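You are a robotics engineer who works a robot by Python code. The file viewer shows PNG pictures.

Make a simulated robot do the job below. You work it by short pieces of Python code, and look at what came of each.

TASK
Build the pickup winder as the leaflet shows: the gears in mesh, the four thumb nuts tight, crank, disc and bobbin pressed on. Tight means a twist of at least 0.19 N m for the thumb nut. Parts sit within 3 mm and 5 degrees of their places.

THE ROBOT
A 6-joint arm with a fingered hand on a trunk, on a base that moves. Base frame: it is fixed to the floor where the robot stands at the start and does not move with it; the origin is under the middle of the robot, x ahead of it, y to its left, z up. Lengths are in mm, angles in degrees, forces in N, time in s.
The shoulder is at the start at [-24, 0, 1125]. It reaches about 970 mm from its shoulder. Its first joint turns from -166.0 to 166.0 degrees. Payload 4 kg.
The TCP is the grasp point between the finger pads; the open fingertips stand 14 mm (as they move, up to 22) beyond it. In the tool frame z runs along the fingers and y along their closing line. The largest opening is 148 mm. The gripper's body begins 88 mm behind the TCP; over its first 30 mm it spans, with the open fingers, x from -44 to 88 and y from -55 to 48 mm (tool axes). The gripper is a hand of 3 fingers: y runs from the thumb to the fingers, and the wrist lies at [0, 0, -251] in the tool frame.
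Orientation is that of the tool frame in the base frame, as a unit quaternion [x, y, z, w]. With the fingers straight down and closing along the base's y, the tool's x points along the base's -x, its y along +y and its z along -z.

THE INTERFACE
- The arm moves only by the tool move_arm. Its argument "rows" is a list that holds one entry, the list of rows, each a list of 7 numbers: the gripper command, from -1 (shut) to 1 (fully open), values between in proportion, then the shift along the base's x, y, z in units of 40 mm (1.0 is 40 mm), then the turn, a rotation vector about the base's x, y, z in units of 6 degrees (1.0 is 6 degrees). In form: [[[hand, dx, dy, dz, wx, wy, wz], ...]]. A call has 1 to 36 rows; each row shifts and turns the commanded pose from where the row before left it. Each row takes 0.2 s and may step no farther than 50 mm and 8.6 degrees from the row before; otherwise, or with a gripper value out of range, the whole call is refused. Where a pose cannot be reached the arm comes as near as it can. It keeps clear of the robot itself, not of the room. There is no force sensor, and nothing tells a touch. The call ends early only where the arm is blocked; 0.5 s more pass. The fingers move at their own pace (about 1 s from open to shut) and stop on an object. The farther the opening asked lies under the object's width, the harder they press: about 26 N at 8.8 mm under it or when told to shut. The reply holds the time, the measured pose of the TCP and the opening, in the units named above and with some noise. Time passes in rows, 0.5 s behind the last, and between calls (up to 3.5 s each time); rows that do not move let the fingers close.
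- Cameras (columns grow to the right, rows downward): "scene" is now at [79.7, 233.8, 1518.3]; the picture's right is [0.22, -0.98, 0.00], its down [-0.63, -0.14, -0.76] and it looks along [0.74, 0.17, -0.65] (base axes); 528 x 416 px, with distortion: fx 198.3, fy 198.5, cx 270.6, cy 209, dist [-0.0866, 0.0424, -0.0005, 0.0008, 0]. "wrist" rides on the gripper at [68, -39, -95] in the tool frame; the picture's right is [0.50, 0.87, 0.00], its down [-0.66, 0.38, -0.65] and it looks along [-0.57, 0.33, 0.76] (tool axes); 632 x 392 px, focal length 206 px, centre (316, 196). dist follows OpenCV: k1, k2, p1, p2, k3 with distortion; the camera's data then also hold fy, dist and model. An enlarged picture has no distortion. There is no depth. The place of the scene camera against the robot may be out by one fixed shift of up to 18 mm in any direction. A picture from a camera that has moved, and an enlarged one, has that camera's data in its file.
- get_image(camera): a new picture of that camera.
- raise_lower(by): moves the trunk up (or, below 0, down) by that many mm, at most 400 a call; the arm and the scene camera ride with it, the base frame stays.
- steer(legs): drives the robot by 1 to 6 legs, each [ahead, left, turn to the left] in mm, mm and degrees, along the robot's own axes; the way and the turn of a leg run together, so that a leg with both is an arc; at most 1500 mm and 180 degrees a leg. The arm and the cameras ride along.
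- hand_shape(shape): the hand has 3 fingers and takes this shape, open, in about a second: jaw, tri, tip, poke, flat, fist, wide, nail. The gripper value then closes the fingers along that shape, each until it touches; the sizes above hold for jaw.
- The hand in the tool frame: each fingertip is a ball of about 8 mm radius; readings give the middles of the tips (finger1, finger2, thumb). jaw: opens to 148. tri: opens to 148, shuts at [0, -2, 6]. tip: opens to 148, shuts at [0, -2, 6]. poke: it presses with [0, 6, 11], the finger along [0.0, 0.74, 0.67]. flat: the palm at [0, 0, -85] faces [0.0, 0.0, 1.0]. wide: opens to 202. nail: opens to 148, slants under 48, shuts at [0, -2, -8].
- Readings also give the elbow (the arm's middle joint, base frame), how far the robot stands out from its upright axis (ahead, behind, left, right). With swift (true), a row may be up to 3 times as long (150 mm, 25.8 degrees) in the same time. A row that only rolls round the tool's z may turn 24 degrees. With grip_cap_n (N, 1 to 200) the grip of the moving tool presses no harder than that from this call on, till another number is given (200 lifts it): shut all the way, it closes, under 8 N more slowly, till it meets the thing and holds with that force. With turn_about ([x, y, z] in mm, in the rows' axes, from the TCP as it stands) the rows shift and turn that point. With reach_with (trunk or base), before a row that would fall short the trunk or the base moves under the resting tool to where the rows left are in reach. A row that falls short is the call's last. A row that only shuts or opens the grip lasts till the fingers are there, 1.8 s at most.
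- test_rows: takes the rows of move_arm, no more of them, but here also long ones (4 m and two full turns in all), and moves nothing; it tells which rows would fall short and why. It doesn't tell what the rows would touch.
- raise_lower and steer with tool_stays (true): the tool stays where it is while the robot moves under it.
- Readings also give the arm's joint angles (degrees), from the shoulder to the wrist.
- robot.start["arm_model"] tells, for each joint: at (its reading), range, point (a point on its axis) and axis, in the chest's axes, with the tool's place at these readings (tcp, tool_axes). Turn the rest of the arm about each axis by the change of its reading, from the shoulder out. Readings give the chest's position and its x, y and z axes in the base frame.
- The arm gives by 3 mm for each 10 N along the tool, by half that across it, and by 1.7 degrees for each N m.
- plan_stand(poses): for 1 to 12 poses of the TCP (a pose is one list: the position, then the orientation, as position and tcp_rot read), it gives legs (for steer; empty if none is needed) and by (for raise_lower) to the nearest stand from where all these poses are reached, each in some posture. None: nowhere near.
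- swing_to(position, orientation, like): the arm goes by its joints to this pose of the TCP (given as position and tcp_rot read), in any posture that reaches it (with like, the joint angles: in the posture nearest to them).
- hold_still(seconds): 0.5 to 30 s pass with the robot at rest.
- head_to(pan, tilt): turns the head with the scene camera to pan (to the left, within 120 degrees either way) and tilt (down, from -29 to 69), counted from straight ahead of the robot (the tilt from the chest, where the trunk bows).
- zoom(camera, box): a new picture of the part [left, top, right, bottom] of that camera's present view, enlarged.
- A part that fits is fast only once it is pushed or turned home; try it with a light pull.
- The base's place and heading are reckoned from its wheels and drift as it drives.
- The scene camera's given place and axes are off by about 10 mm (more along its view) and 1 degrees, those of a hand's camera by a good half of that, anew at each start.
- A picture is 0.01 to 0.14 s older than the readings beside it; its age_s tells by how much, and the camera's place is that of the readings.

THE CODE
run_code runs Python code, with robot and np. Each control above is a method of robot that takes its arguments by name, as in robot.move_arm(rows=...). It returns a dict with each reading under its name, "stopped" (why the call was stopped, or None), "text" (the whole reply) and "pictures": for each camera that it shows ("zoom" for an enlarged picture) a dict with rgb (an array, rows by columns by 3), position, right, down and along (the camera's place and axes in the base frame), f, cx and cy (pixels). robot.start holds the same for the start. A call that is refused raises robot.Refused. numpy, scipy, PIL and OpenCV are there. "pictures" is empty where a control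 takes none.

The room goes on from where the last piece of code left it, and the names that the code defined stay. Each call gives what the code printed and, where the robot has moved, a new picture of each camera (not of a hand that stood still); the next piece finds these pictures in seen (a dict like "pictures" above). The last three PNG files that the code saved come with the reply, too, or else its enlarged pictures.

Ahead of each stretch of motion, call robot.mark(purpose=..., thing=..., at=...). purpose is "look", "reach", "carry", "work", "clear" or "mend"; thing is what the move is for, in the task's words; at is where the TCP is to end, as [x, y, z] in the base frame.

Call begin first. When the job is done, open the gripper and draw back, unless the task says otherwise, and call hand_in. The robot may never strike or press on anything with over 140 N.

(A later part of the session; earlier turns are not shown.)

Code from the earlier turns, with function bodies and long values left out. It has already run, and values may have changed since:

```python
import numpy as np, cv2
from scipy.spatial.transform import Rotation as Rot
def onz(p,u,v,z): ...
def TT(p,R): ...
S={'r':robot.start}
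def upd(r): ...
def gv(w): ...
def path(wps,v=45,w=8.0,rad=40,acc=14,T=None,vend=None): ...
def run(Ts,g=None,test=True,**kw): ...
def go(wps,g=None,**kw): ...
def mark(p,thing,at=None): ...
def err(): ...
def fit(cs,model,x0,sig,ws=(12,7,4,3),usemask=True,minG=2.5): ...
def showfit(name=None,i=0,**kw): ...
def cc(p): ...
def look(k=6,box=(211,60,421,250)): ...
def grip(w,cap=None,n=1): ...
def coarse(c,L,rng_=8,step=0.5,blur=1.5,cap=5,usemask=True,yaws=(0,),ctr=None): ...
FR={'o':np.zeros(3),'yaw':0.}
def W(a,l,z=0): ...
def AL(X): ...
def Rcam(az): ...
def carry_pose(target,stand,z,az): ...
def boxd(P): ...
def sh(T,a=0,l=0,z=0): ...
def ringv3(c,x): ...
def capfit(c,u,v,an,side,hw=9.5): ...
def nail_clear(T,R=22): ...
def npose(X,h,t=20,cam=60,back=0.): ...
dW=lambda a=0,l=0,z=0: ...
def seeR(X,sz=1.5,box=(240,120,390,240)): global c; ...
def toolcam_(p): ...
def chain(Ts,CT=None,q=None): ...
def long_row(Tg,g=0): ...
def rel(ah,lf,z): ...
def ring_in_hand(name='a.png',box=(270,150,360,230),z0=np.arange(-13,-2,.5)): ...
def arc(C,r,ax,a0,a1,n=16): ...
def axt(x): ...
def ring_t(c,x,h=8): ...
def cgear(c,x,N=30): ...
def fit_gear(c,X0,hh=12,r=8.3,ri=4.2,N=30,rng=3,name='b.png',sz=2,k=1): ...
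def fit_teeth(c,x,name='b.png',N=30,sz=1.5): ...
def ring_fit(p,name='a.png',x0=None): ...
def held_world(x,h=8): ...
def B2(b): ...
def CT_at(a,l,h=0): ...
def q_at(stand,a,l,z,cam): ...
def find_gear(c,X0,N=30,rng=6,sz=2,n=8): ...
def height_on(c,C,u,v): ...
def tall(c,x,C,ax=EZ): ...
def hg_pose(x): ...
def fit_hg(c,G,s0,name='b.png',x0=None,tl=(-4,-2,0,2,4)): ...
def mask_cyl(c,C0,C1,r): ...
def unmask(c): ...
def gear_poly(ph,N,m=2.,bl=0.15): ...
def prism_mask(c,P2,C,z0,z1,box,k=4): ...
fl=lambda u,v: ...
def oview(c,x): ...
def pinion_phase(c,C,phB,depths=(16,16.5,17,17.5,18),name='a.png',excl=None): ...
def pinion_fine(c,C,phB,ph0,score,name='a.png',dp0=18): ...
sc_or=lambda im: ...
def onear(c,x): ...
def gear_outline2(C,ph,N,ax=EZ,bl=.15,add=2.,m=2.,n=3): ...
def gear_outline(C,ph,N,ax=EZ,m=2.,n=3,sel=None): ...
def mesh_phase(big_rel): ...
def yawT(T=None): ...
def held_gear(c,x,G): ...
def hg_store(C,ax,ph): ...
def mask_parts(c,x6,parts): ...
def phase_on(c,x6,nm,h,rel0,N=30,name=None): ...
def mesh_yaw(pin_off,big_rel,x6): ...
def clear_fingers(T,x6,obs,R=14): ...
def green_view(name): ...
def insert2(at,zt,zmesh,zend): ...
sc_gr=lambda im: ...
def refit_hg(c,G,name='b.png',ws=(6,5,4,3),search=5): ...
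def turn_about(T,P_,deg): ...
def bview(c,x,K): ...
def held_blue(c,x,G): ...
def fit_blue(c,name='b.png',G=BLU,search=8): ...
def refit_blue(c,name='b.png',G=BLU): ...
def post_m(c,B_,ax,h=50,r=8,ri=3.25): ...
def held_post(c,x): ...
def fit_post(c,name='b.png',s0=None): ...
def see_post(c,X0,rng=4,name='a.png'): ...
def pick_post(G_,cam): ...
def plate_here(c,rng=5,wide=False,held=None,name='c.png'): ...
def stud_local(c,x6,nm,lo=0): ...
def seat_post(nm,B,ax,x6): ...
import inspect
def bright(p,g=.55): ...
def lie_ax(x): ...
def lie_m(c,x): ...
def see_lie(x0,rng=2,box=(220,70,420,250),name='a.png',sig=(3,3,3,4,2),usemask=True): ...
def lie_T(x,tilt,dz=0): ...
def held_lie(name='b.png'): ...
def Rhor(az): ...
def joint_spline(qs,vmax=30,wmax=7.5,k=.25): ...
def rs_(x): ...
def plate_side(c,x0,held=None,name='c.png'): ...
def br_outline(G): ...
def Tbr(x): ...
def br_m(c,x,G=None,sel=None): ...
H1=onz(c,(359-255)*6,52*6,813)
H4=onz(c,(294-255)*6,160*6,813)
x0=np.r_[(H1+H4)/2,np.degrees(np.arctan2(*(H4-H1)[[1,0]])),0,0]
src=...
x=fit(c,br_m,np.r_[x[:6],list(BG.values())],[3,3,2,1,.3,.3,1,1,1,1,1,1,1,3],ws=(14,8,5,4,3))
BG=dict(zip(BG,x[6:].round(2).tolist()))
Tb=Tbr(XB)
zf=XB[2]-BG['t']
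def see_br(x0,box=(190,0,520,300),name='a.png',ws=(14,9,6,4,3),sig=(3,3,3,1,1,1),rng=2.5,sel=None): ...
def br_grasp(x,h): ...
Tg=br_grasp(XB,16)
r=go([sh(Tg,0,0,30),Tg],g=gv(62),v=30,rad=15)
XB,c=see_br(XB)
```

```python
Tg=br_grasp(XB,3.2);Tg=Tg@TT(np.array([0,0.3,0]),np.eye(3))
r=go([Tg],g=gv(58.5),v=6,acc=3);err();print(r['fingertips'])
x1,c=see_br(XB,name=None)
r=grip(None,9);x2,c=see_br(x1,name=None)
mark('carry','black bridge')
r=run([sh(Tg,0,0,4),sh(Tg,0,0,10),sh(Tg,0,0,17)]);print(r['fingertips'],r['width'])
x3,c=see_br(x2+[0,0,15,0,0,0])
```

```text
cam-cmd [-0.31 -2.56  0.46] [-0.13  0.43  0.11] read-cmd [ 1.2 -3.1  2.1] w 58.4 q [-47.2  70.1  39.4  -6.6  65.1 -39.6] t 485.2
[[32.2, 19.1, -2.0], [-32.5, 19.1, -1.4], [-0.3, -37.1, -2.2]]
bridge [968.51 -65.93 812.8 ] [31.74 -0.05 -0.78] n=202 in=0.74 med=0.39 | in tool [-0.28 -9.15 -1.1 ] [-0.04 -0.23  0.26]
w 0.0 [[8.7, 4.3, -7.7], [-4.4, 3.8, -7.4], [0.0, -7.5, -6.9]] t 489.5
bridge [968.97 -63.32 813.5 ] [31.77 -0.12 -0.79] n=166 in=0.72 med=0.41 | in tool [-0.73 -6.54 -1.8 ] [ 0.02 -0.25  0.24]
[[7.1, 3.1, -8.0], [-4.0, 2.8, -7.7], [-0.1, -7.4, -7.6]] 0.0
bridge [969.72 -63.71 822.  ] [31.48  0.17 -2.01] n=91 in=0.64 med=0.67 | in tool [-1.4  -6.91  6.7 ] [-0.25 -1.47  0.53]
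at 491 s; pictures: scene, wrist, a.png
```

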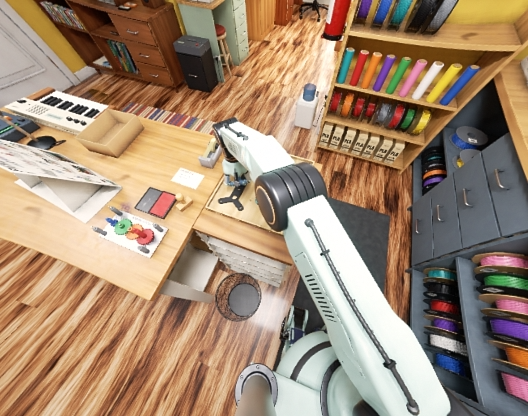

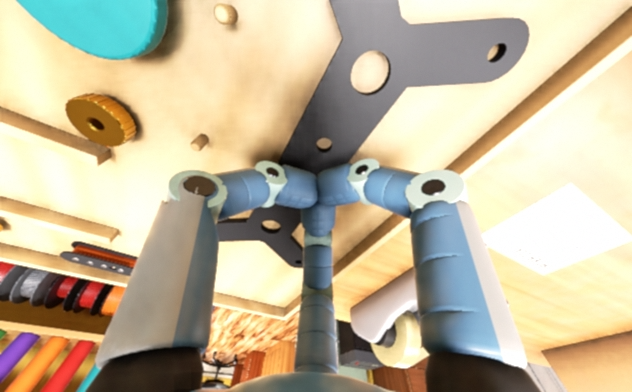

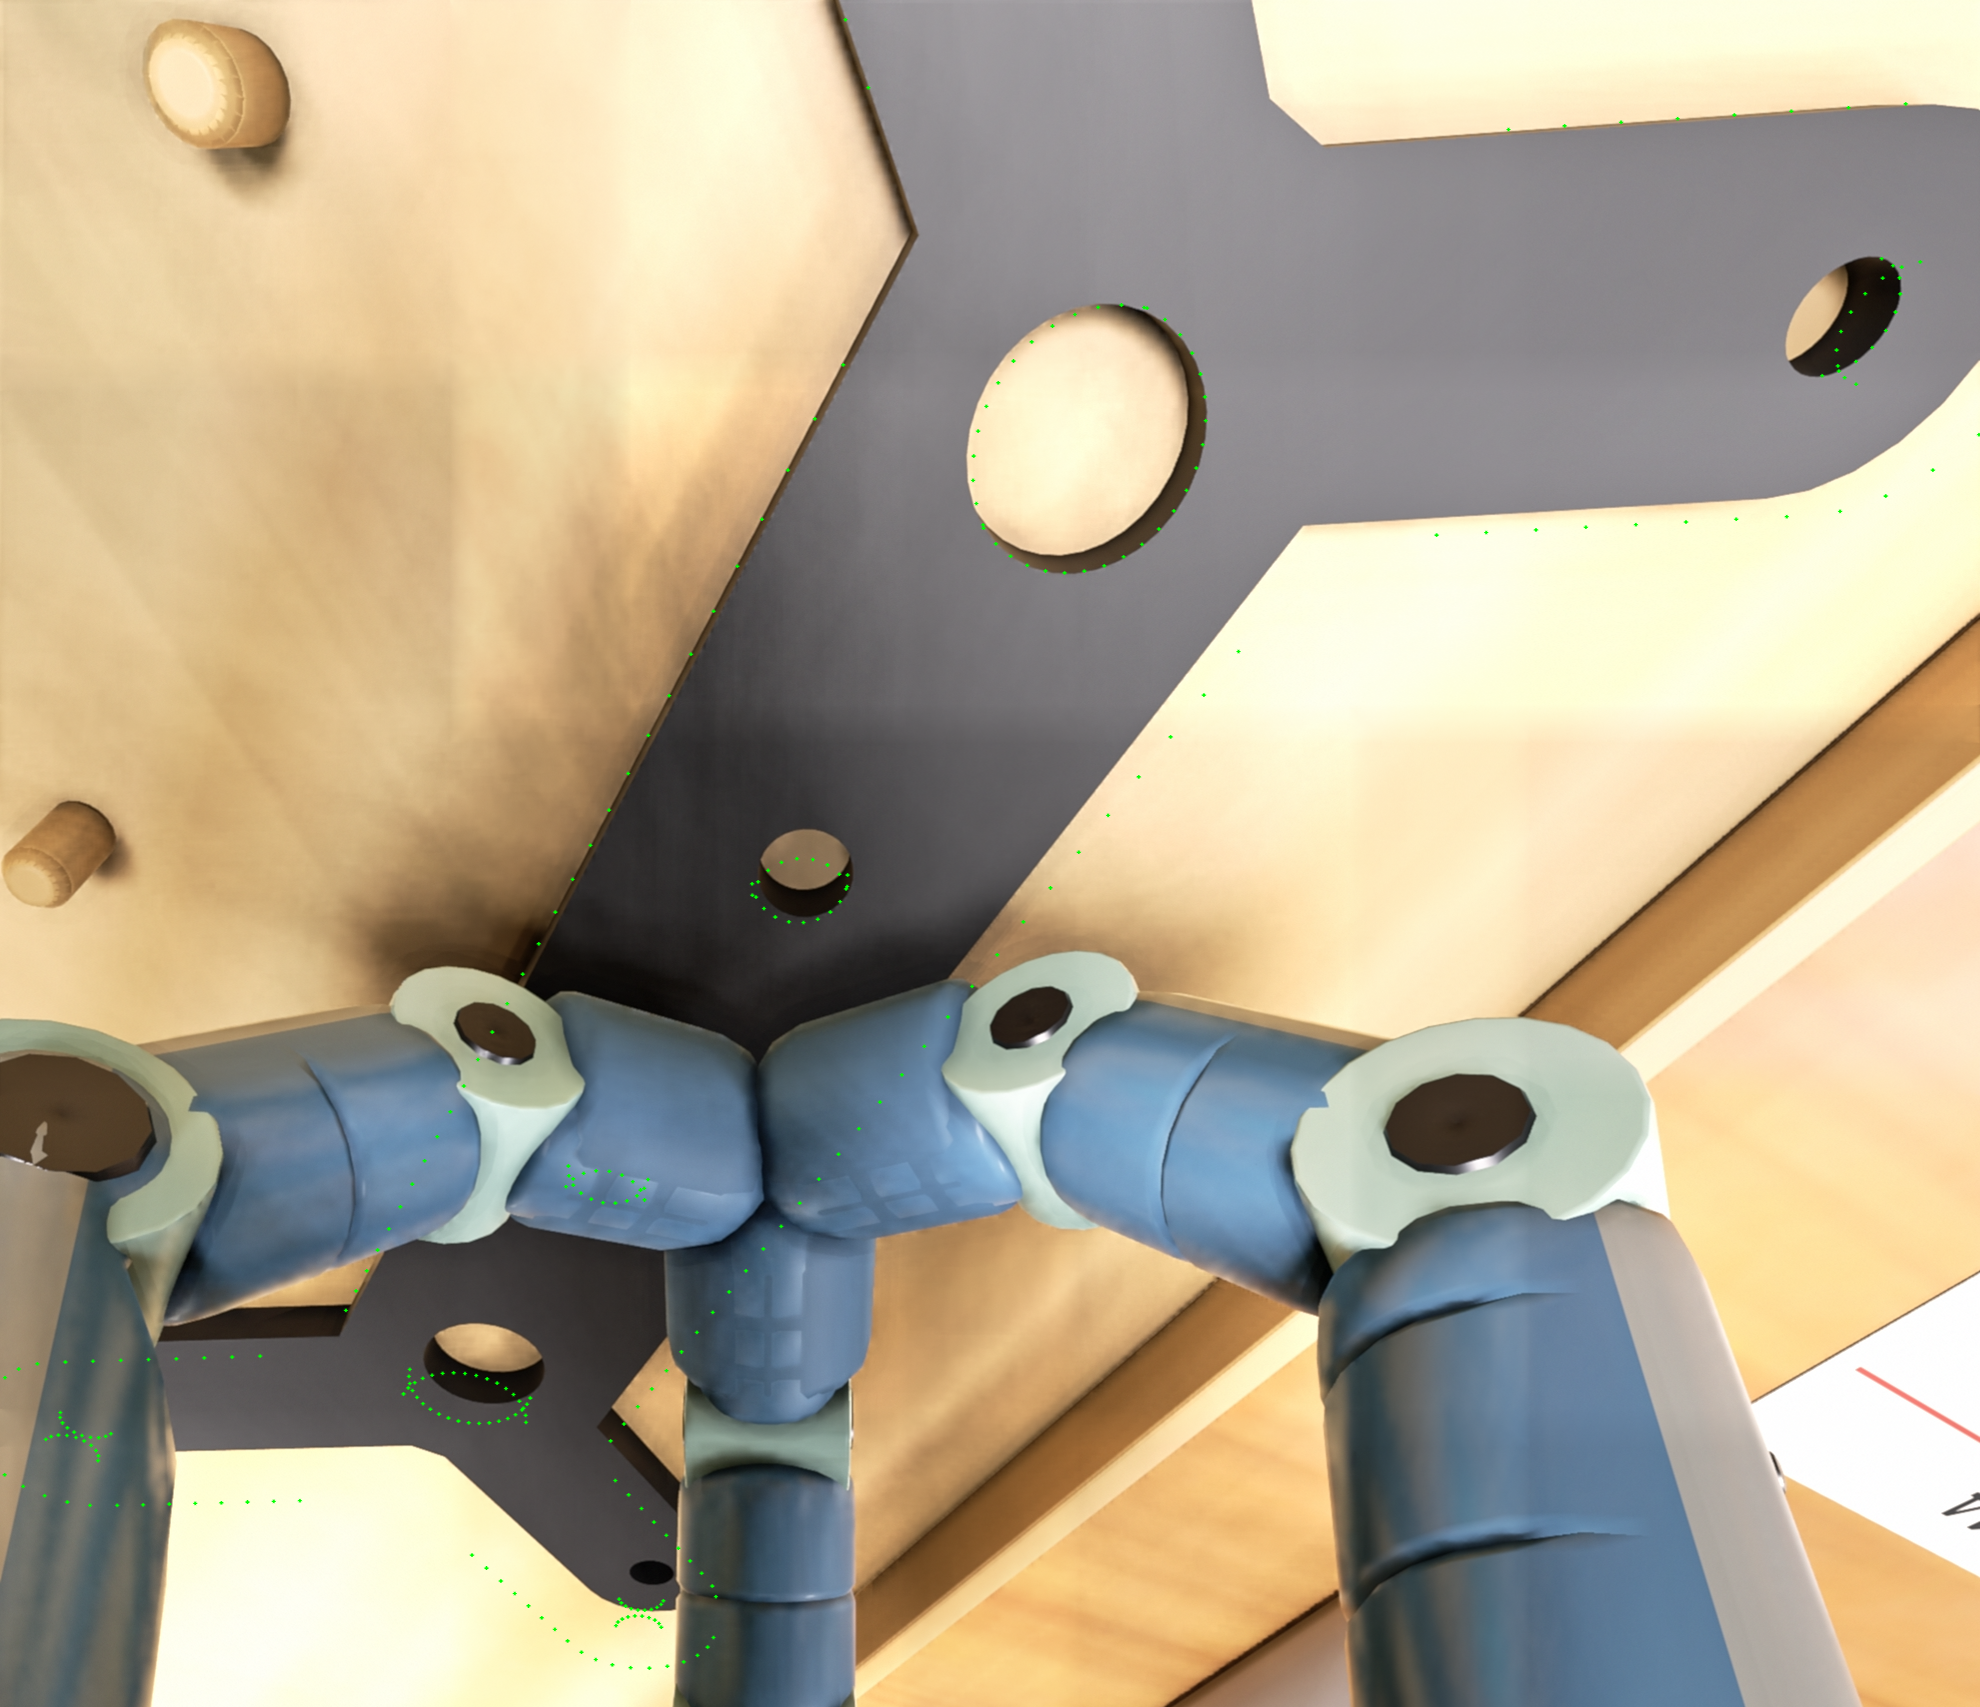

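```python
XB,c=see_br(x2,name=None)
Tg=br_grasp(XB,14);mark('mend','black bridge',br_grasp(XB,-1)[:3,3])
r=run(path([Tg],v=4)+[Tg],gv(60));print(r['fingertips'])
XB,c=see_br(XB,name=None)
G=lambda h:br_grasp(XB,h)
Ts=path([G(5)],v=6,acc=3,vend=9);gs=[gv(60)]*len(Ts)
Ts+=[G(3),G(1),G(-1),G(-2)];gs+=[gv(60),gv(56),gv(52),gv(48)]
r=run(Ts,gs,grip_cap_n=12);err();print(r['fingertips'])
x1,c=see_br(XB)
```

```text
bridge [970.08 -62.82 814.01] [31.76 -0.19 -0.77] n=167 in=0.80 med=0.38 | in tool [-1.68 -6.01 14.69] [ 0.1  -0.23  0.24]
[[33.1, 18.6, -1.3], [-32.9, 19.1, -0.6], [0.3, -36.8, -1.8]]
bridge [969.37 -63.61 813.63] [31.86 -0.07 -0.58] n=222 in=0.77 med=0.40 | in tool [ -0.29 -10.29   9.1 ] [-0.12  0.18 -0.1 ]
cam-cmd [-0.11 -1.72  3.06] [-0.06 -0.01 -0.16] read-cmd [ 0.8 -1.3  4.6] w 52.1 q [-47.5  70.9  38.2  -7.1  65.3 -38.8] t 493.2
[[24.0, 15.3, -4.4], [-24.9, 16.1, -4.7], [0.2, -33.5, -4.3]]
bridge [968.75 -63.52 810.63] [31.97  0.1  -0.35] n=187 in=0.74 med=0.38 | in tool [-0.36 -9.42 -4.29] [-0.17  0.23 -0.1 ]
at 493 s; pictures: scene, wrist, a.png
```

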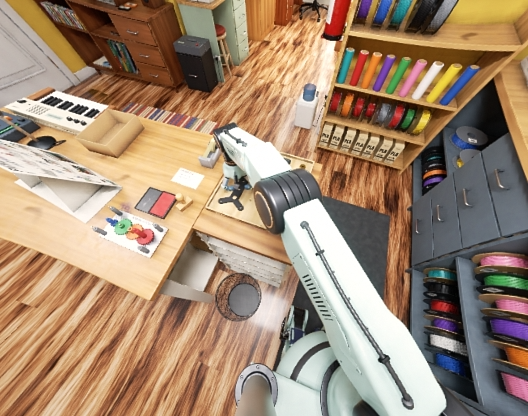

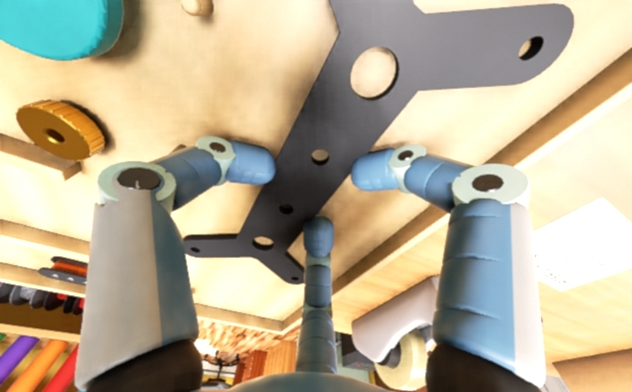

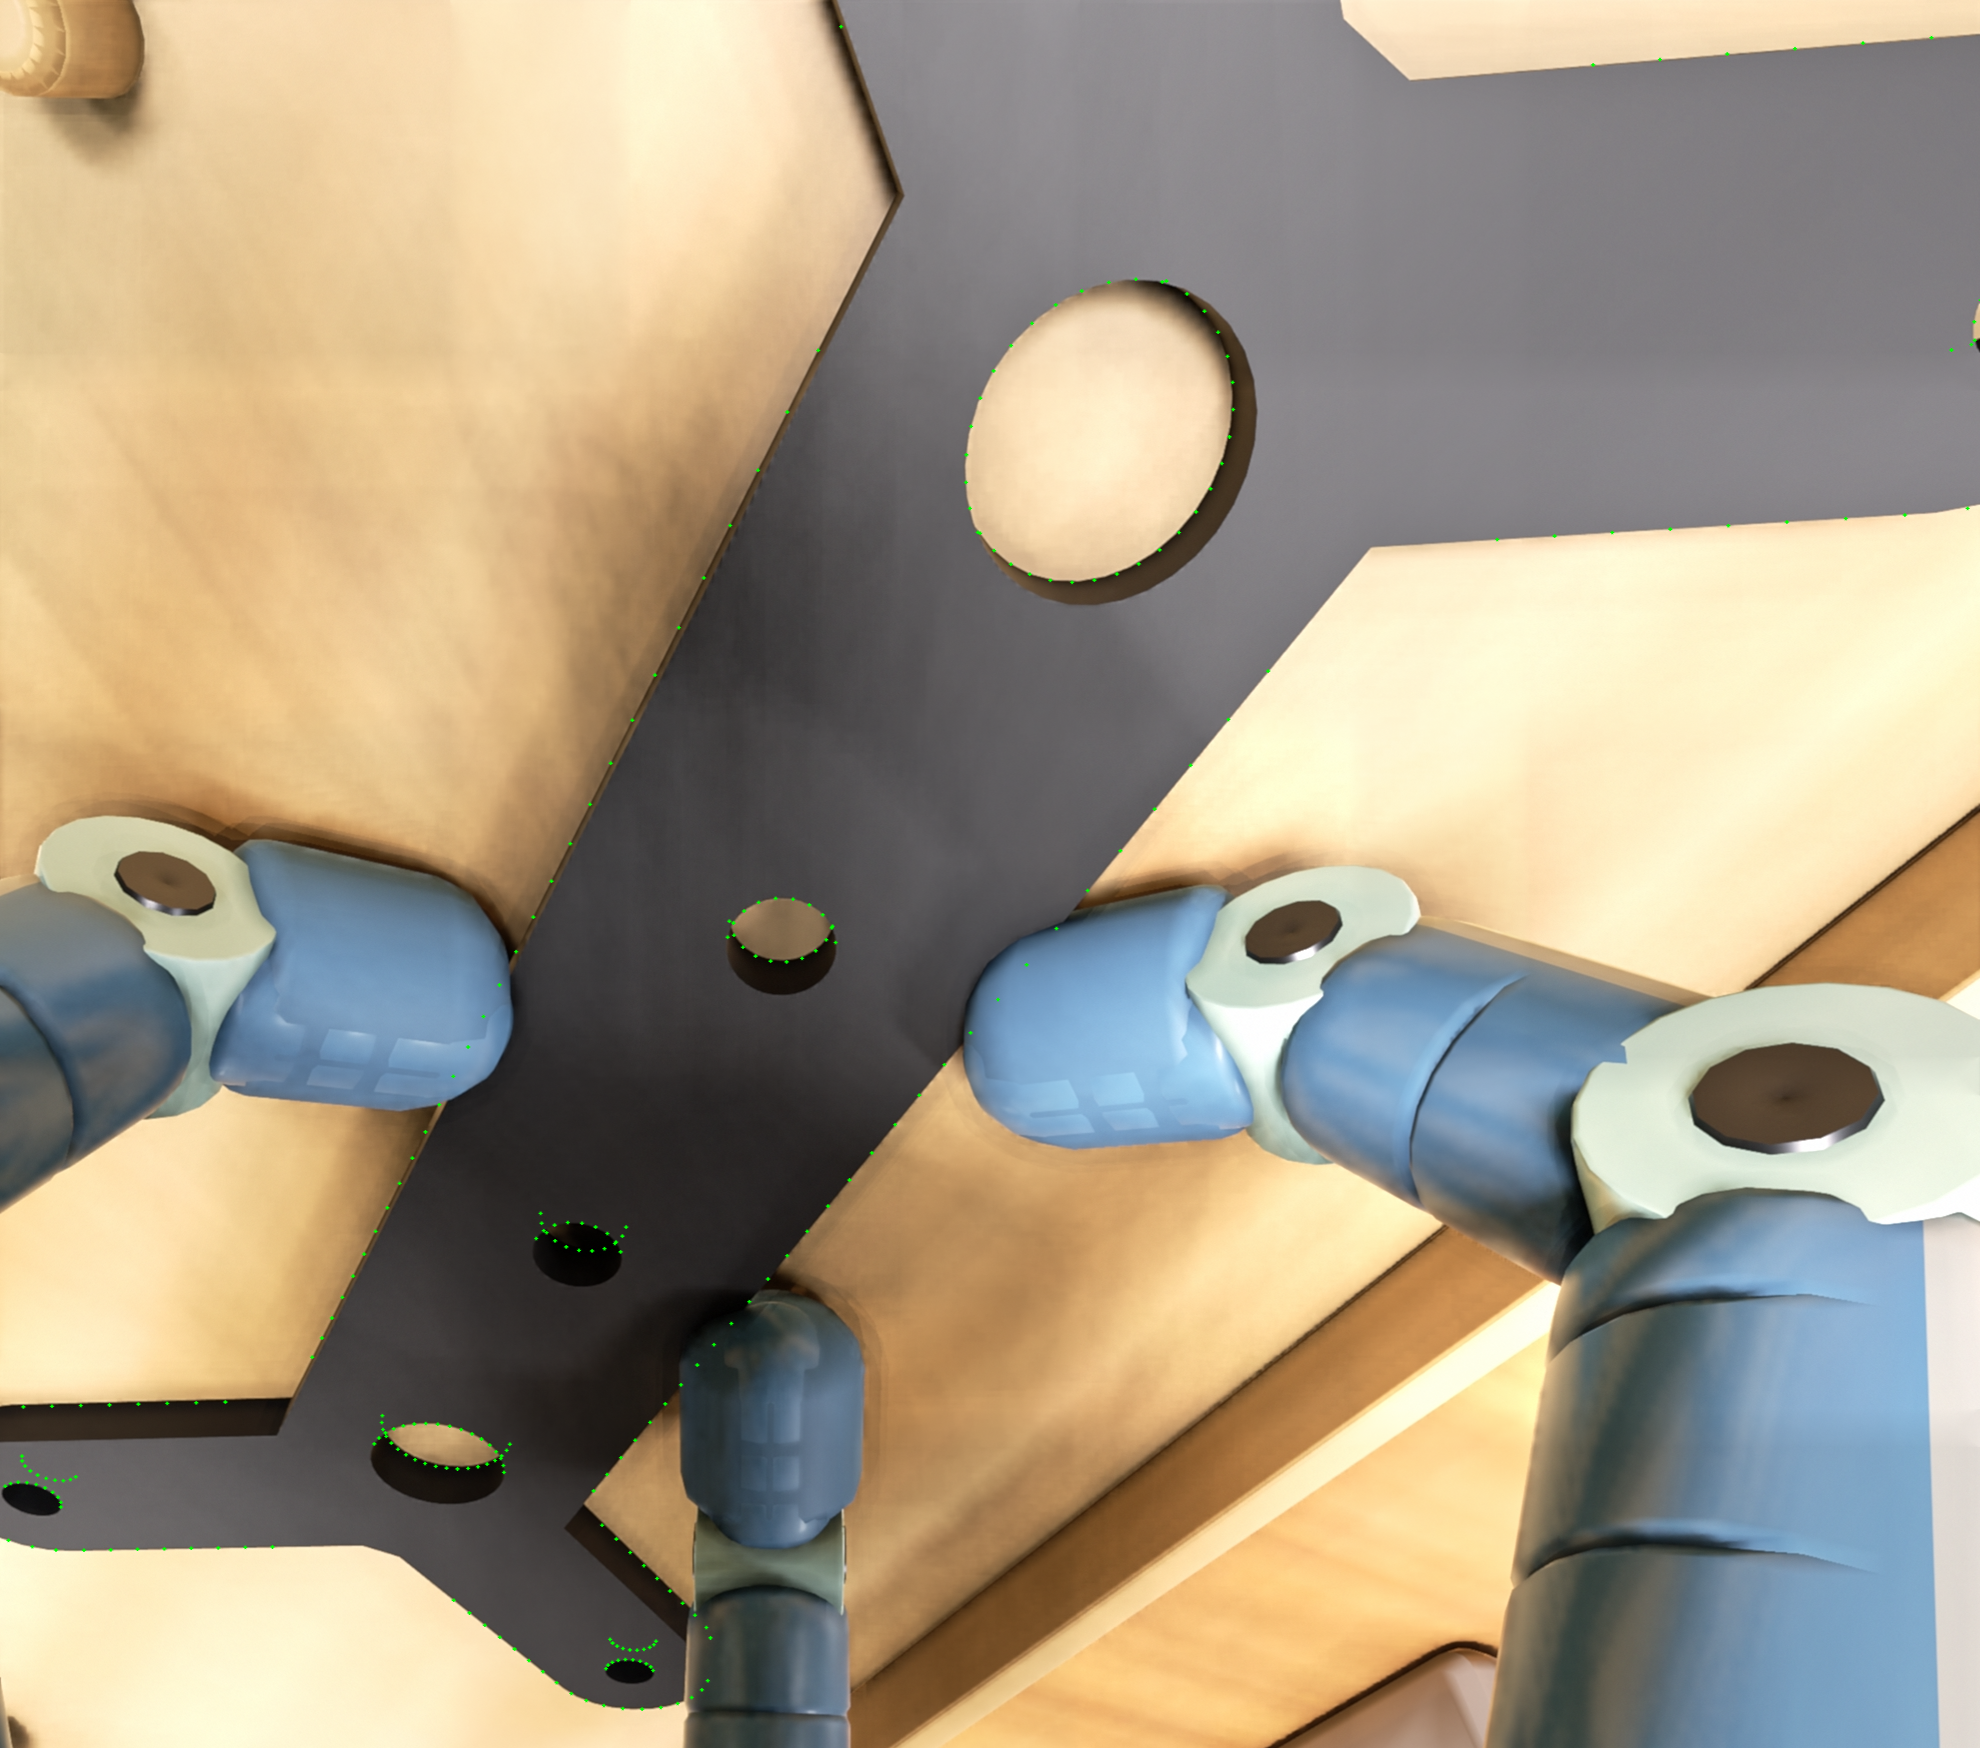

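```python
mark('carry','black bridge')
r=run([G(0),G(3),G(7),G(12)]);err();print(r['fingertips'])
x2,c=see_br(x1+[0,0,13,0,0,0])
```

```text
cam-cmd [ 0.38 -1.66  0.28] [-0.02  0.03 -0.26] read-cmd [-0.  -1.5  0.7] w 44.8 q [-47.6  69.5  39.2  -7.   65.6 -38.8] t 494.3
[[23.2, 16.0, -8.3], [-24.2, 16.9, -7.9], [0.7, -32.4, -6.3]]
bridge [968.51 -62.78 824.82] [31.89  1.47 -0.55] n=191 in=0.74 med=0.38 | in tool [-0.25 -8.69 -4.49] [-1.54  0.04 -0.01]
at 494 s; pictures: scene, wrist, a.png
```

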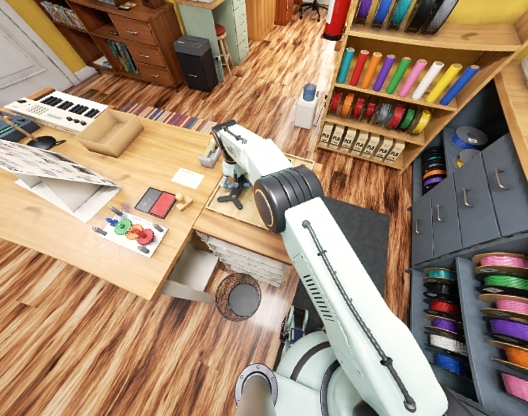

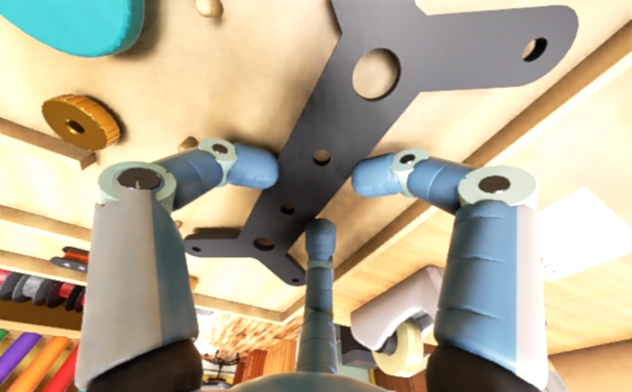

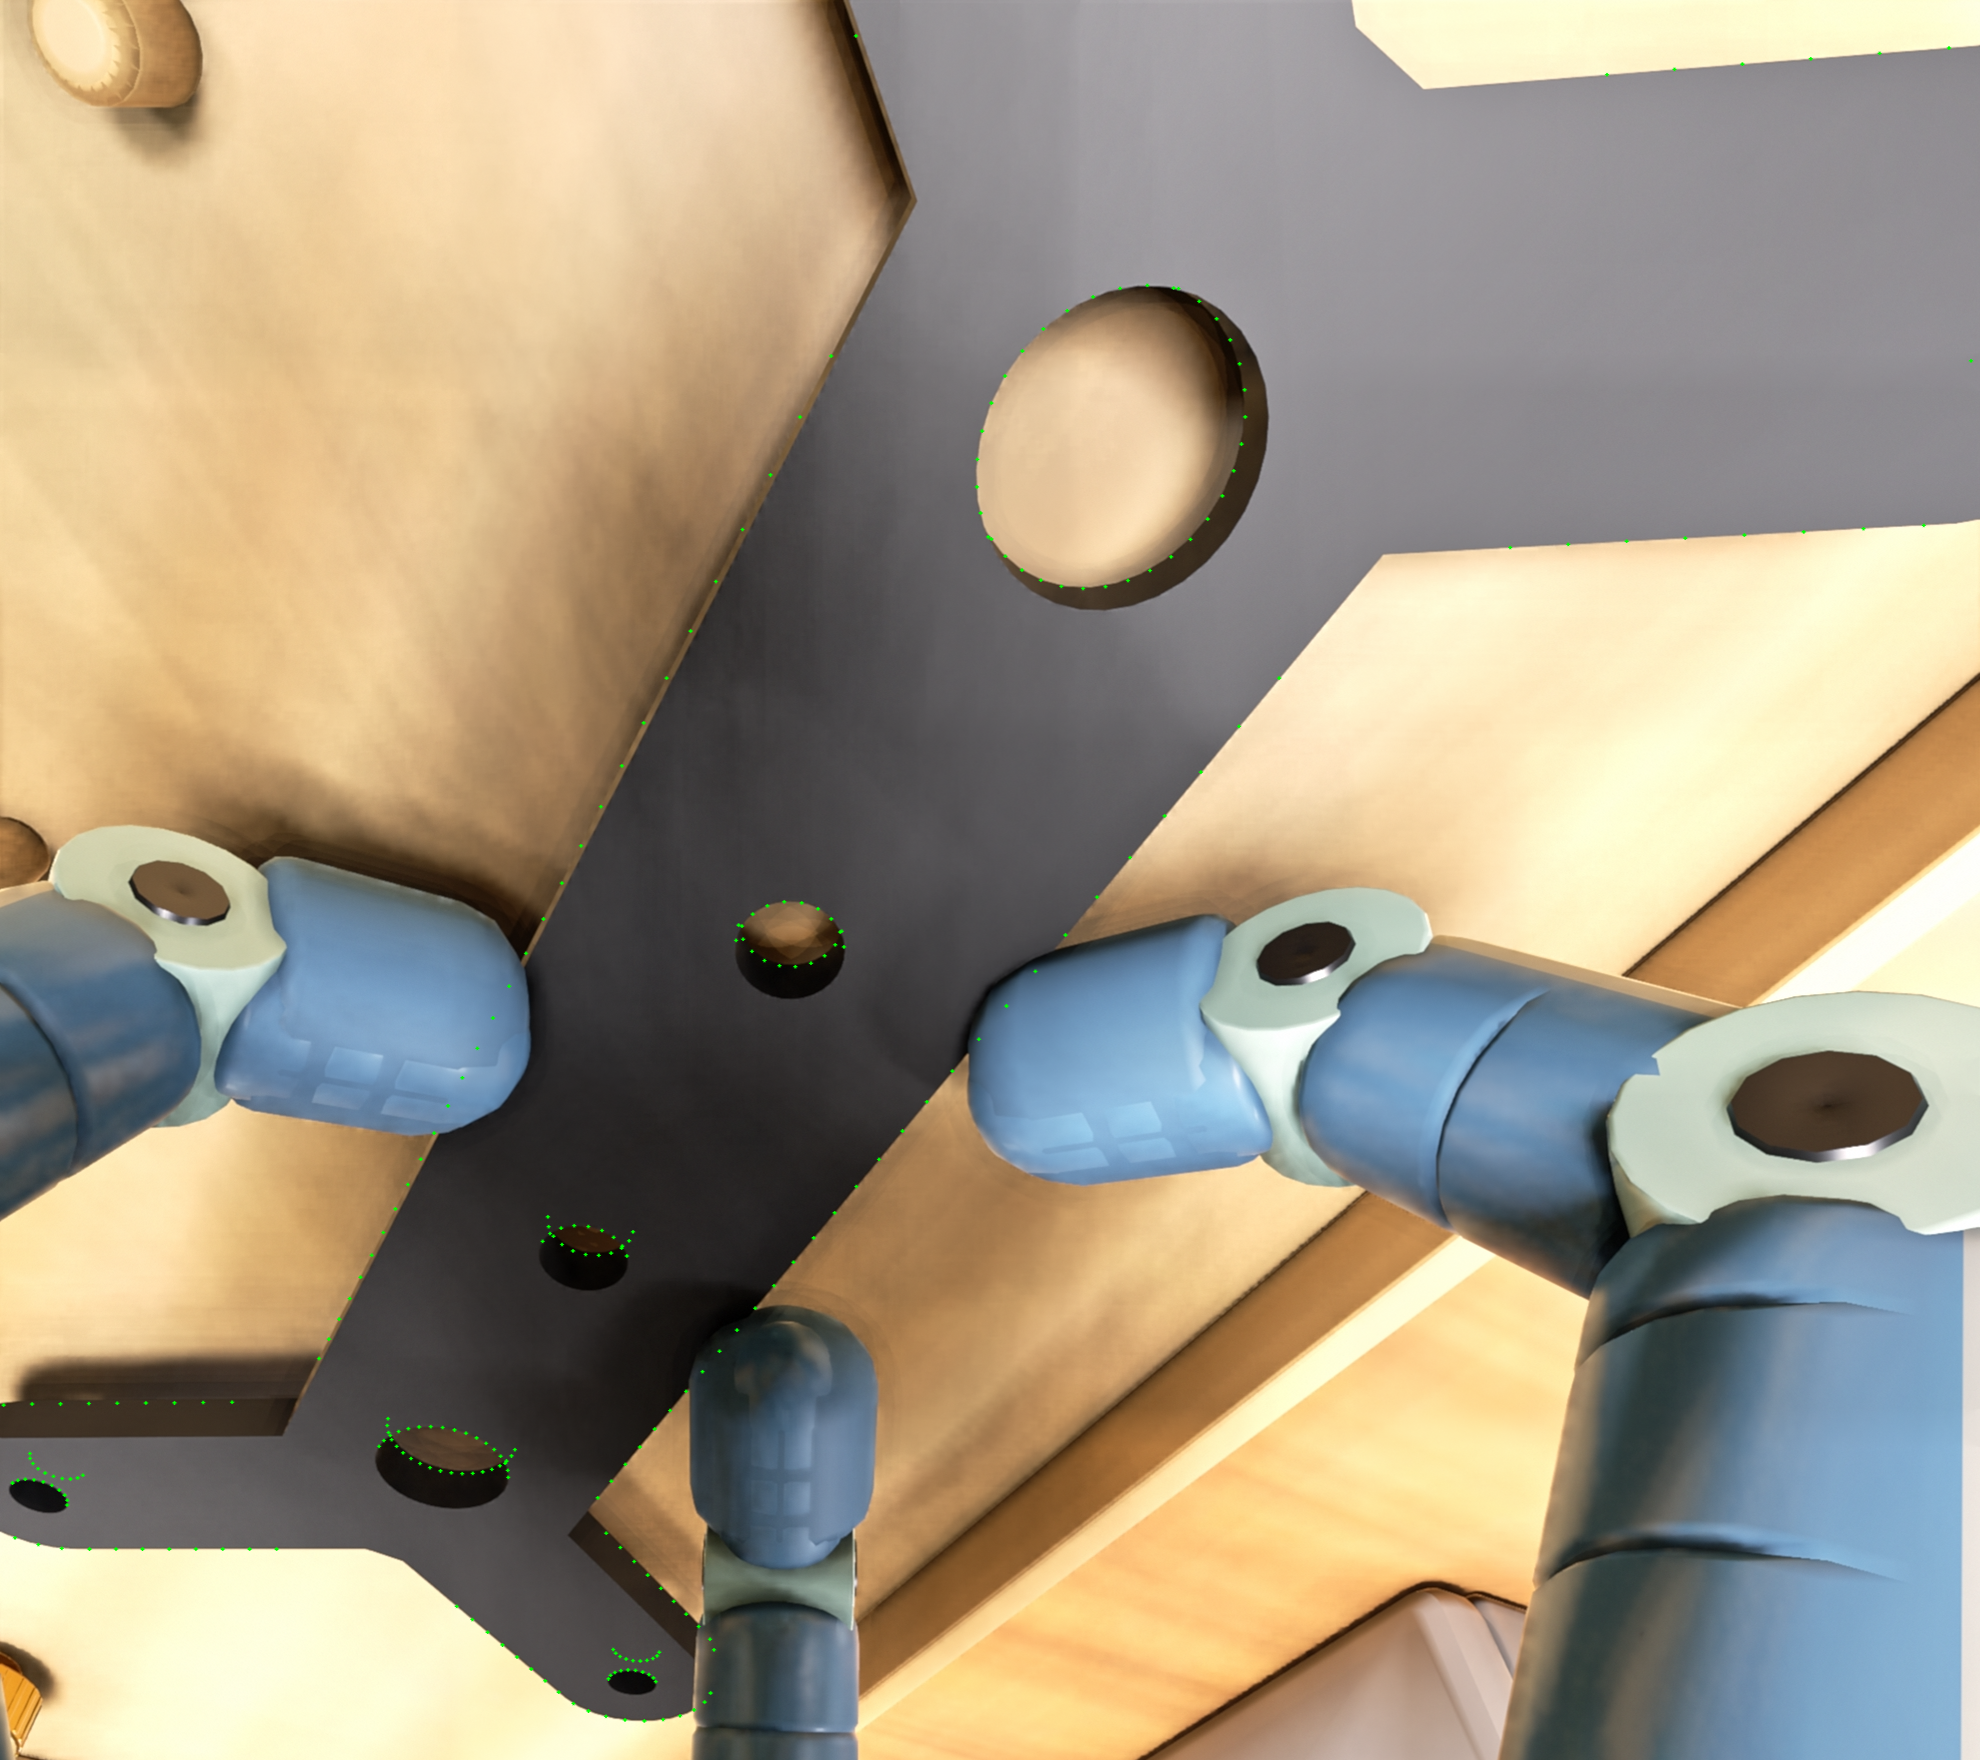

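```python
mark('mend','black bridge',G(-6)[:3,3])
r=run([G(6),G(1),G(-2.5),G(-5)]);err();print(r['fingertips'])
x1,c=see_br(x2+[0,0,-15,0,-1,0],name=None)
```

```text
cam-cmd [-0.52 -0.24  4.31] [-0.08 -0.12 -0.1 ] read-cmd [ 1.  -0.3  6.1] w 45.2 q [-47.5  71.3  37.7  -7.1  65.4 -38.9] t 495.4
[[24.1, 16.1, -7.2], [-25.0, 17.5, -7.8], [-0.3, -31.8, -8.2]]
bridge [968.73 -62.29 809.28] [31.73  0.09 -0.29] n=187 in=0.74 med=0.45 | in tool [-0.31 -8.18 -5.94] [-0.16  0.29  0.14]
at 495 s; pictures: scene, wrist, 3325_zoom.png, 3326_zoom.png, 3327_zoom.png
```

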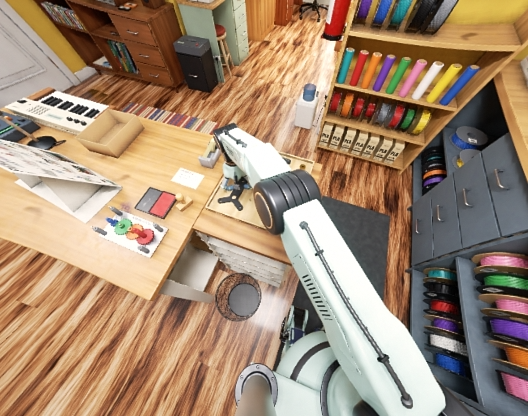

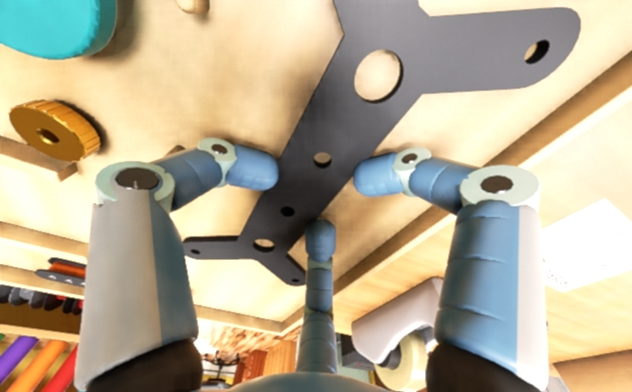

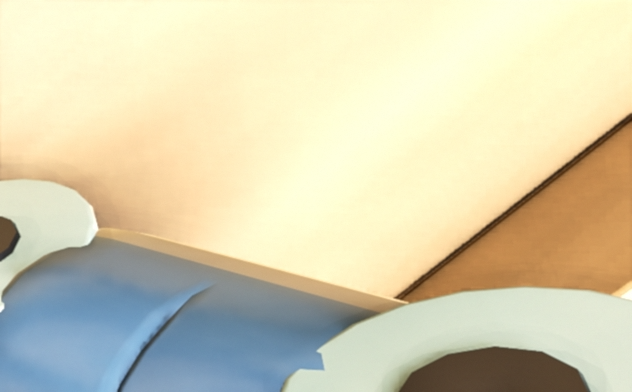

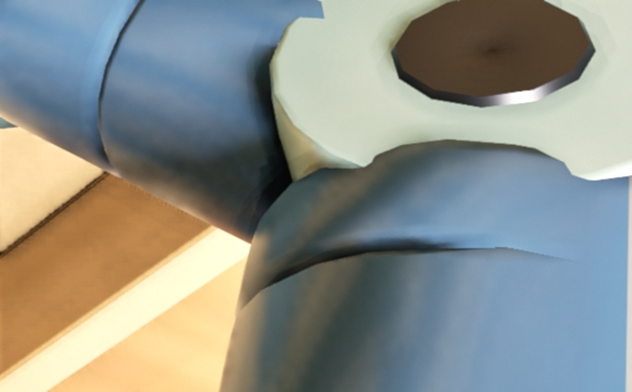

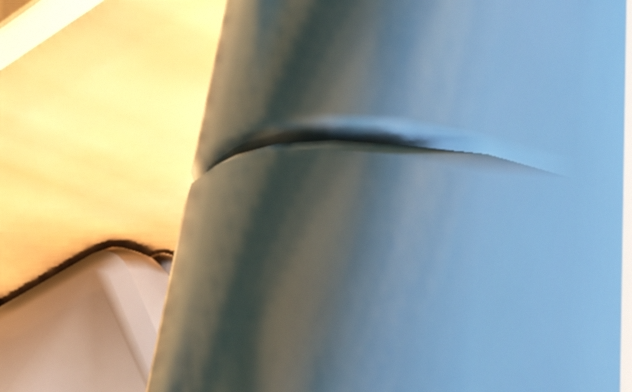

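```python
r=run([G(-7),G(-8)]);err();print(r['fingertips'])
x1,c=see_br(x1+[0,0,-2,0,0,0],name=None)
mark('carry','black bridge')
r=run([G(-4),G(1),G(7),G(14)]);err();print(r['fingertips'])
def br_now(): 
    T=S['cmd']@S['brT'];R=T[:3,:3];yw=np.degrees(np.arctan2(R[1,0],R[0,0]));rv=np.degrees(Rot.from_matrix(Rot.from_euler('z',-yw,degrees=True).as_matrix()@R).as_rotvec());return np.r_[T[:3,3],yw+rv[2],rv[:2]]
x2,c=see_br(br_now(),name=None)
r=upd(robot.hold_still(seconds=1.5));x3,c=see_br(br_now(),name='a.png',rng=0);print(r['fingertips'])
```

```text
cam-cmd [-0.41  0.73  6.29] [ 0.07 -0.12 -0.21] read-cmd [-0.  -0.7  7.4] w 45.8 q [-47.5  71.3  37.9  -7.2  65.1 -38.8] t 495.9
[[24.1, 16.1, -7.2], [-25.0, 17.5, -7.8], [-0.3, -31.8, -8.2]]
bridge [968.88 -62.11 807.38] [31.71  0.06 -0.2 ] n=182 in=0.74 med=0.44 | in tool [-0.43 -8.01 -7.05] [-0.13  0.38  0.16]
cam-cmd [ 0.15 -0.63  0.27] [-0.01  0.07 -0.1 ] read-cmd [ 1.7 -2.1  1.4] w 45.7 q [-47.6  69.4  39.1  -7.   65.9 -38.8] t 497.1
[[24.1, 16.1, -7.2], [-25.6, 16.5, -8.2], [-0.4, -31.8, -7.2]]
bridge [968.57 -62.45 827.25] [31.64  1.33 -0.61] n=181 in=0.72 med=0.40 | in tool [-0.33 -8.36 -4.92] [-1.4  -0.03  0.23]
bridge [968.57 -62.44 827.25] [31.64  1.34 -0.61] n=182 in=0.72 med=0.40 | in tool [-0.34 -8.36 -4.91] [-1.41 -0.03  0.23]
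[[24.1, 16.1, -7.2], [-25.6, 16.5, -8.2], [-0.4, -31.8, -7.2]]
at 499 s; pictures: scene, wrist, a.png
```

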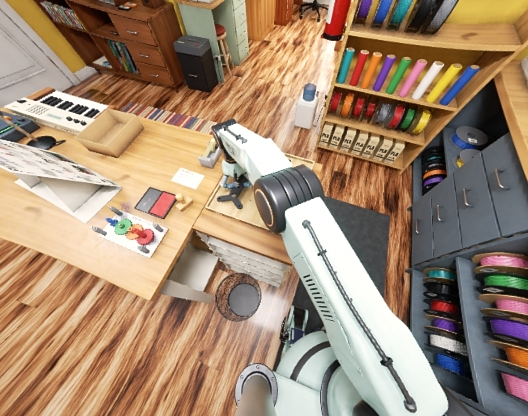

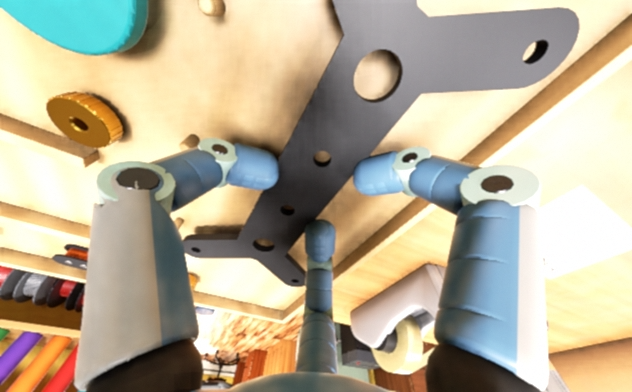

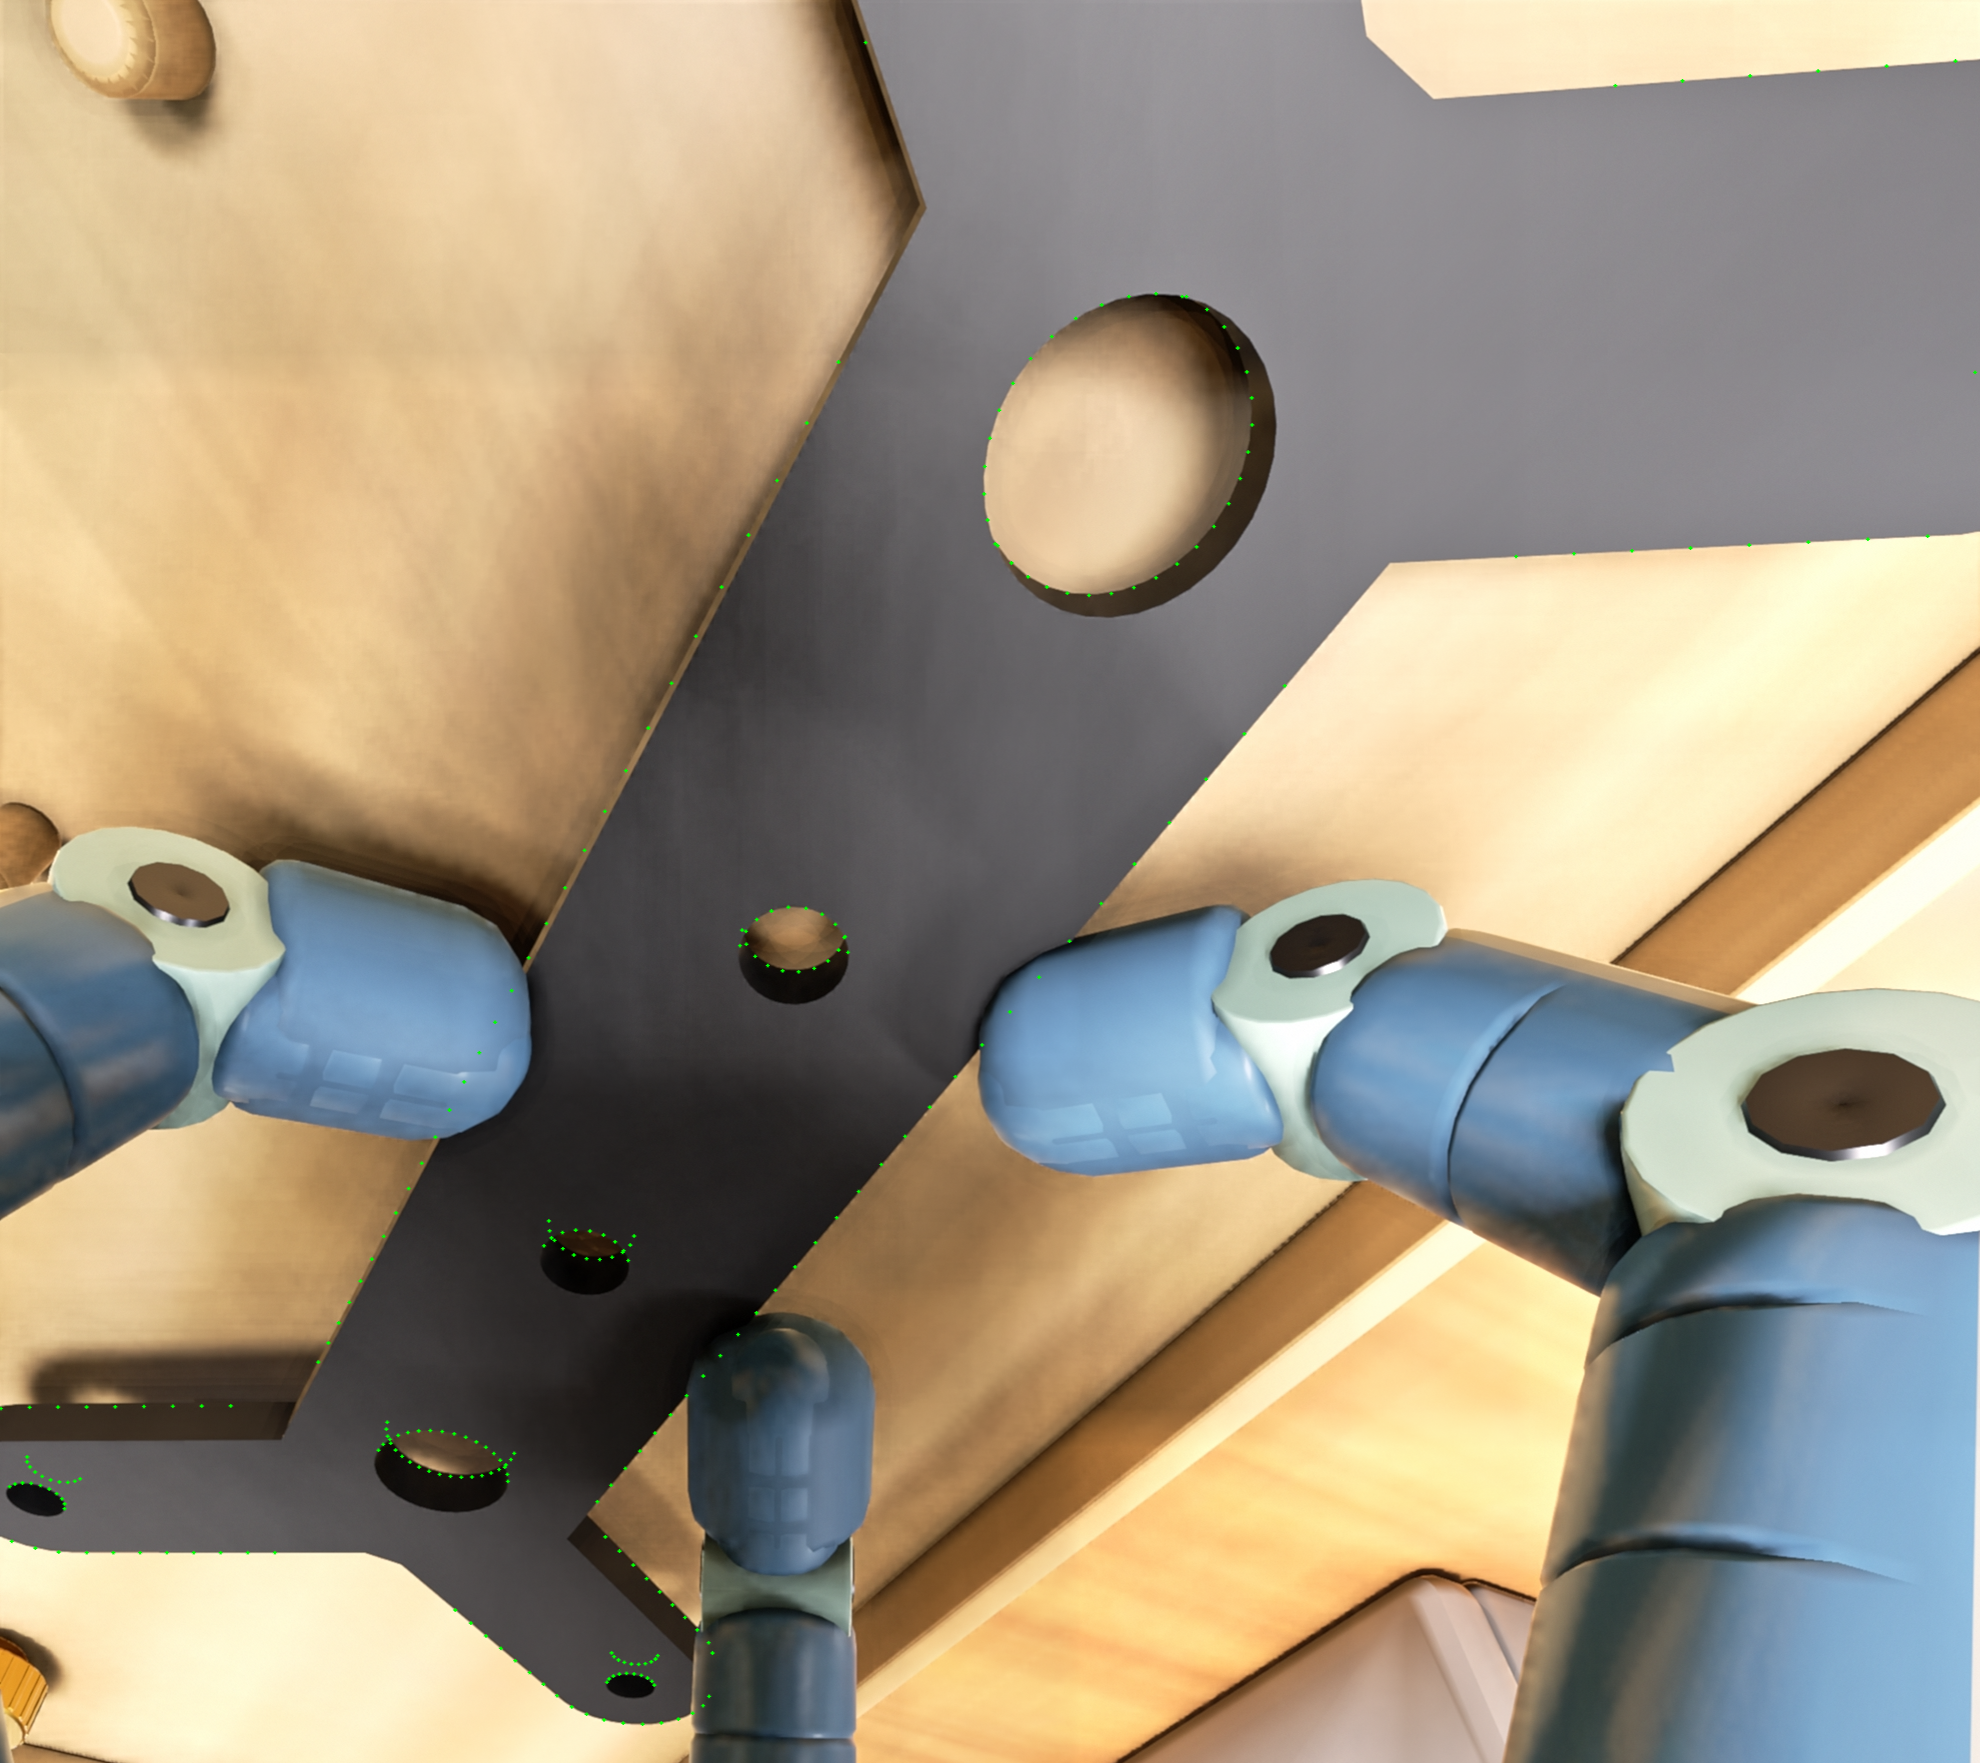

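```python
ST=(202,-262)
Tc_=carry_pose(W(631,221)+Rcam(300)@np.array([0,8.4,0]),ST,925,300);print(AL(Tc_[:3,3]))
T_=S['cmd'].copy();mark('carry','black bridge',W(622,221,925))
Ts=path([sh(T_,0,0,45),Tc_],v=13,w=5,acc=3,rad=25);print(len(Ts),chain(Ts)[-1].round(0))
r=run(Ts);err();print(r['fingertips'])
x3,c=see_br(br_now(),name='a.png',rng=0)
```

```text
[943.047 -91.49  925.   ]
25 [ -48.   51.   60.   -7.   64. -129.    0.]
cam-cmd [-0.01  0.06 -0.24] [-0.35 -0.27  0.03] read-cmd [-0.8 -0.6  0.6] w 45.7 q [ -47.9   51.1   59.3   -6.8   64.6 -129. ] t 503.8
[[24.9, 16.9, -7.9], [-25.6, 16.5, -8.2], [-0.4, -31.8, -7.2]]
bridge [951.44 -91.16 929.68] [122.03   1.55  -0.21] n=187 in=0.79 med=0.34 | in tool [-0.33 -8.39 -4.68] [-1.55 -0.21  0.28]
at 504 s; pictures: scene, wrist, a.png
```

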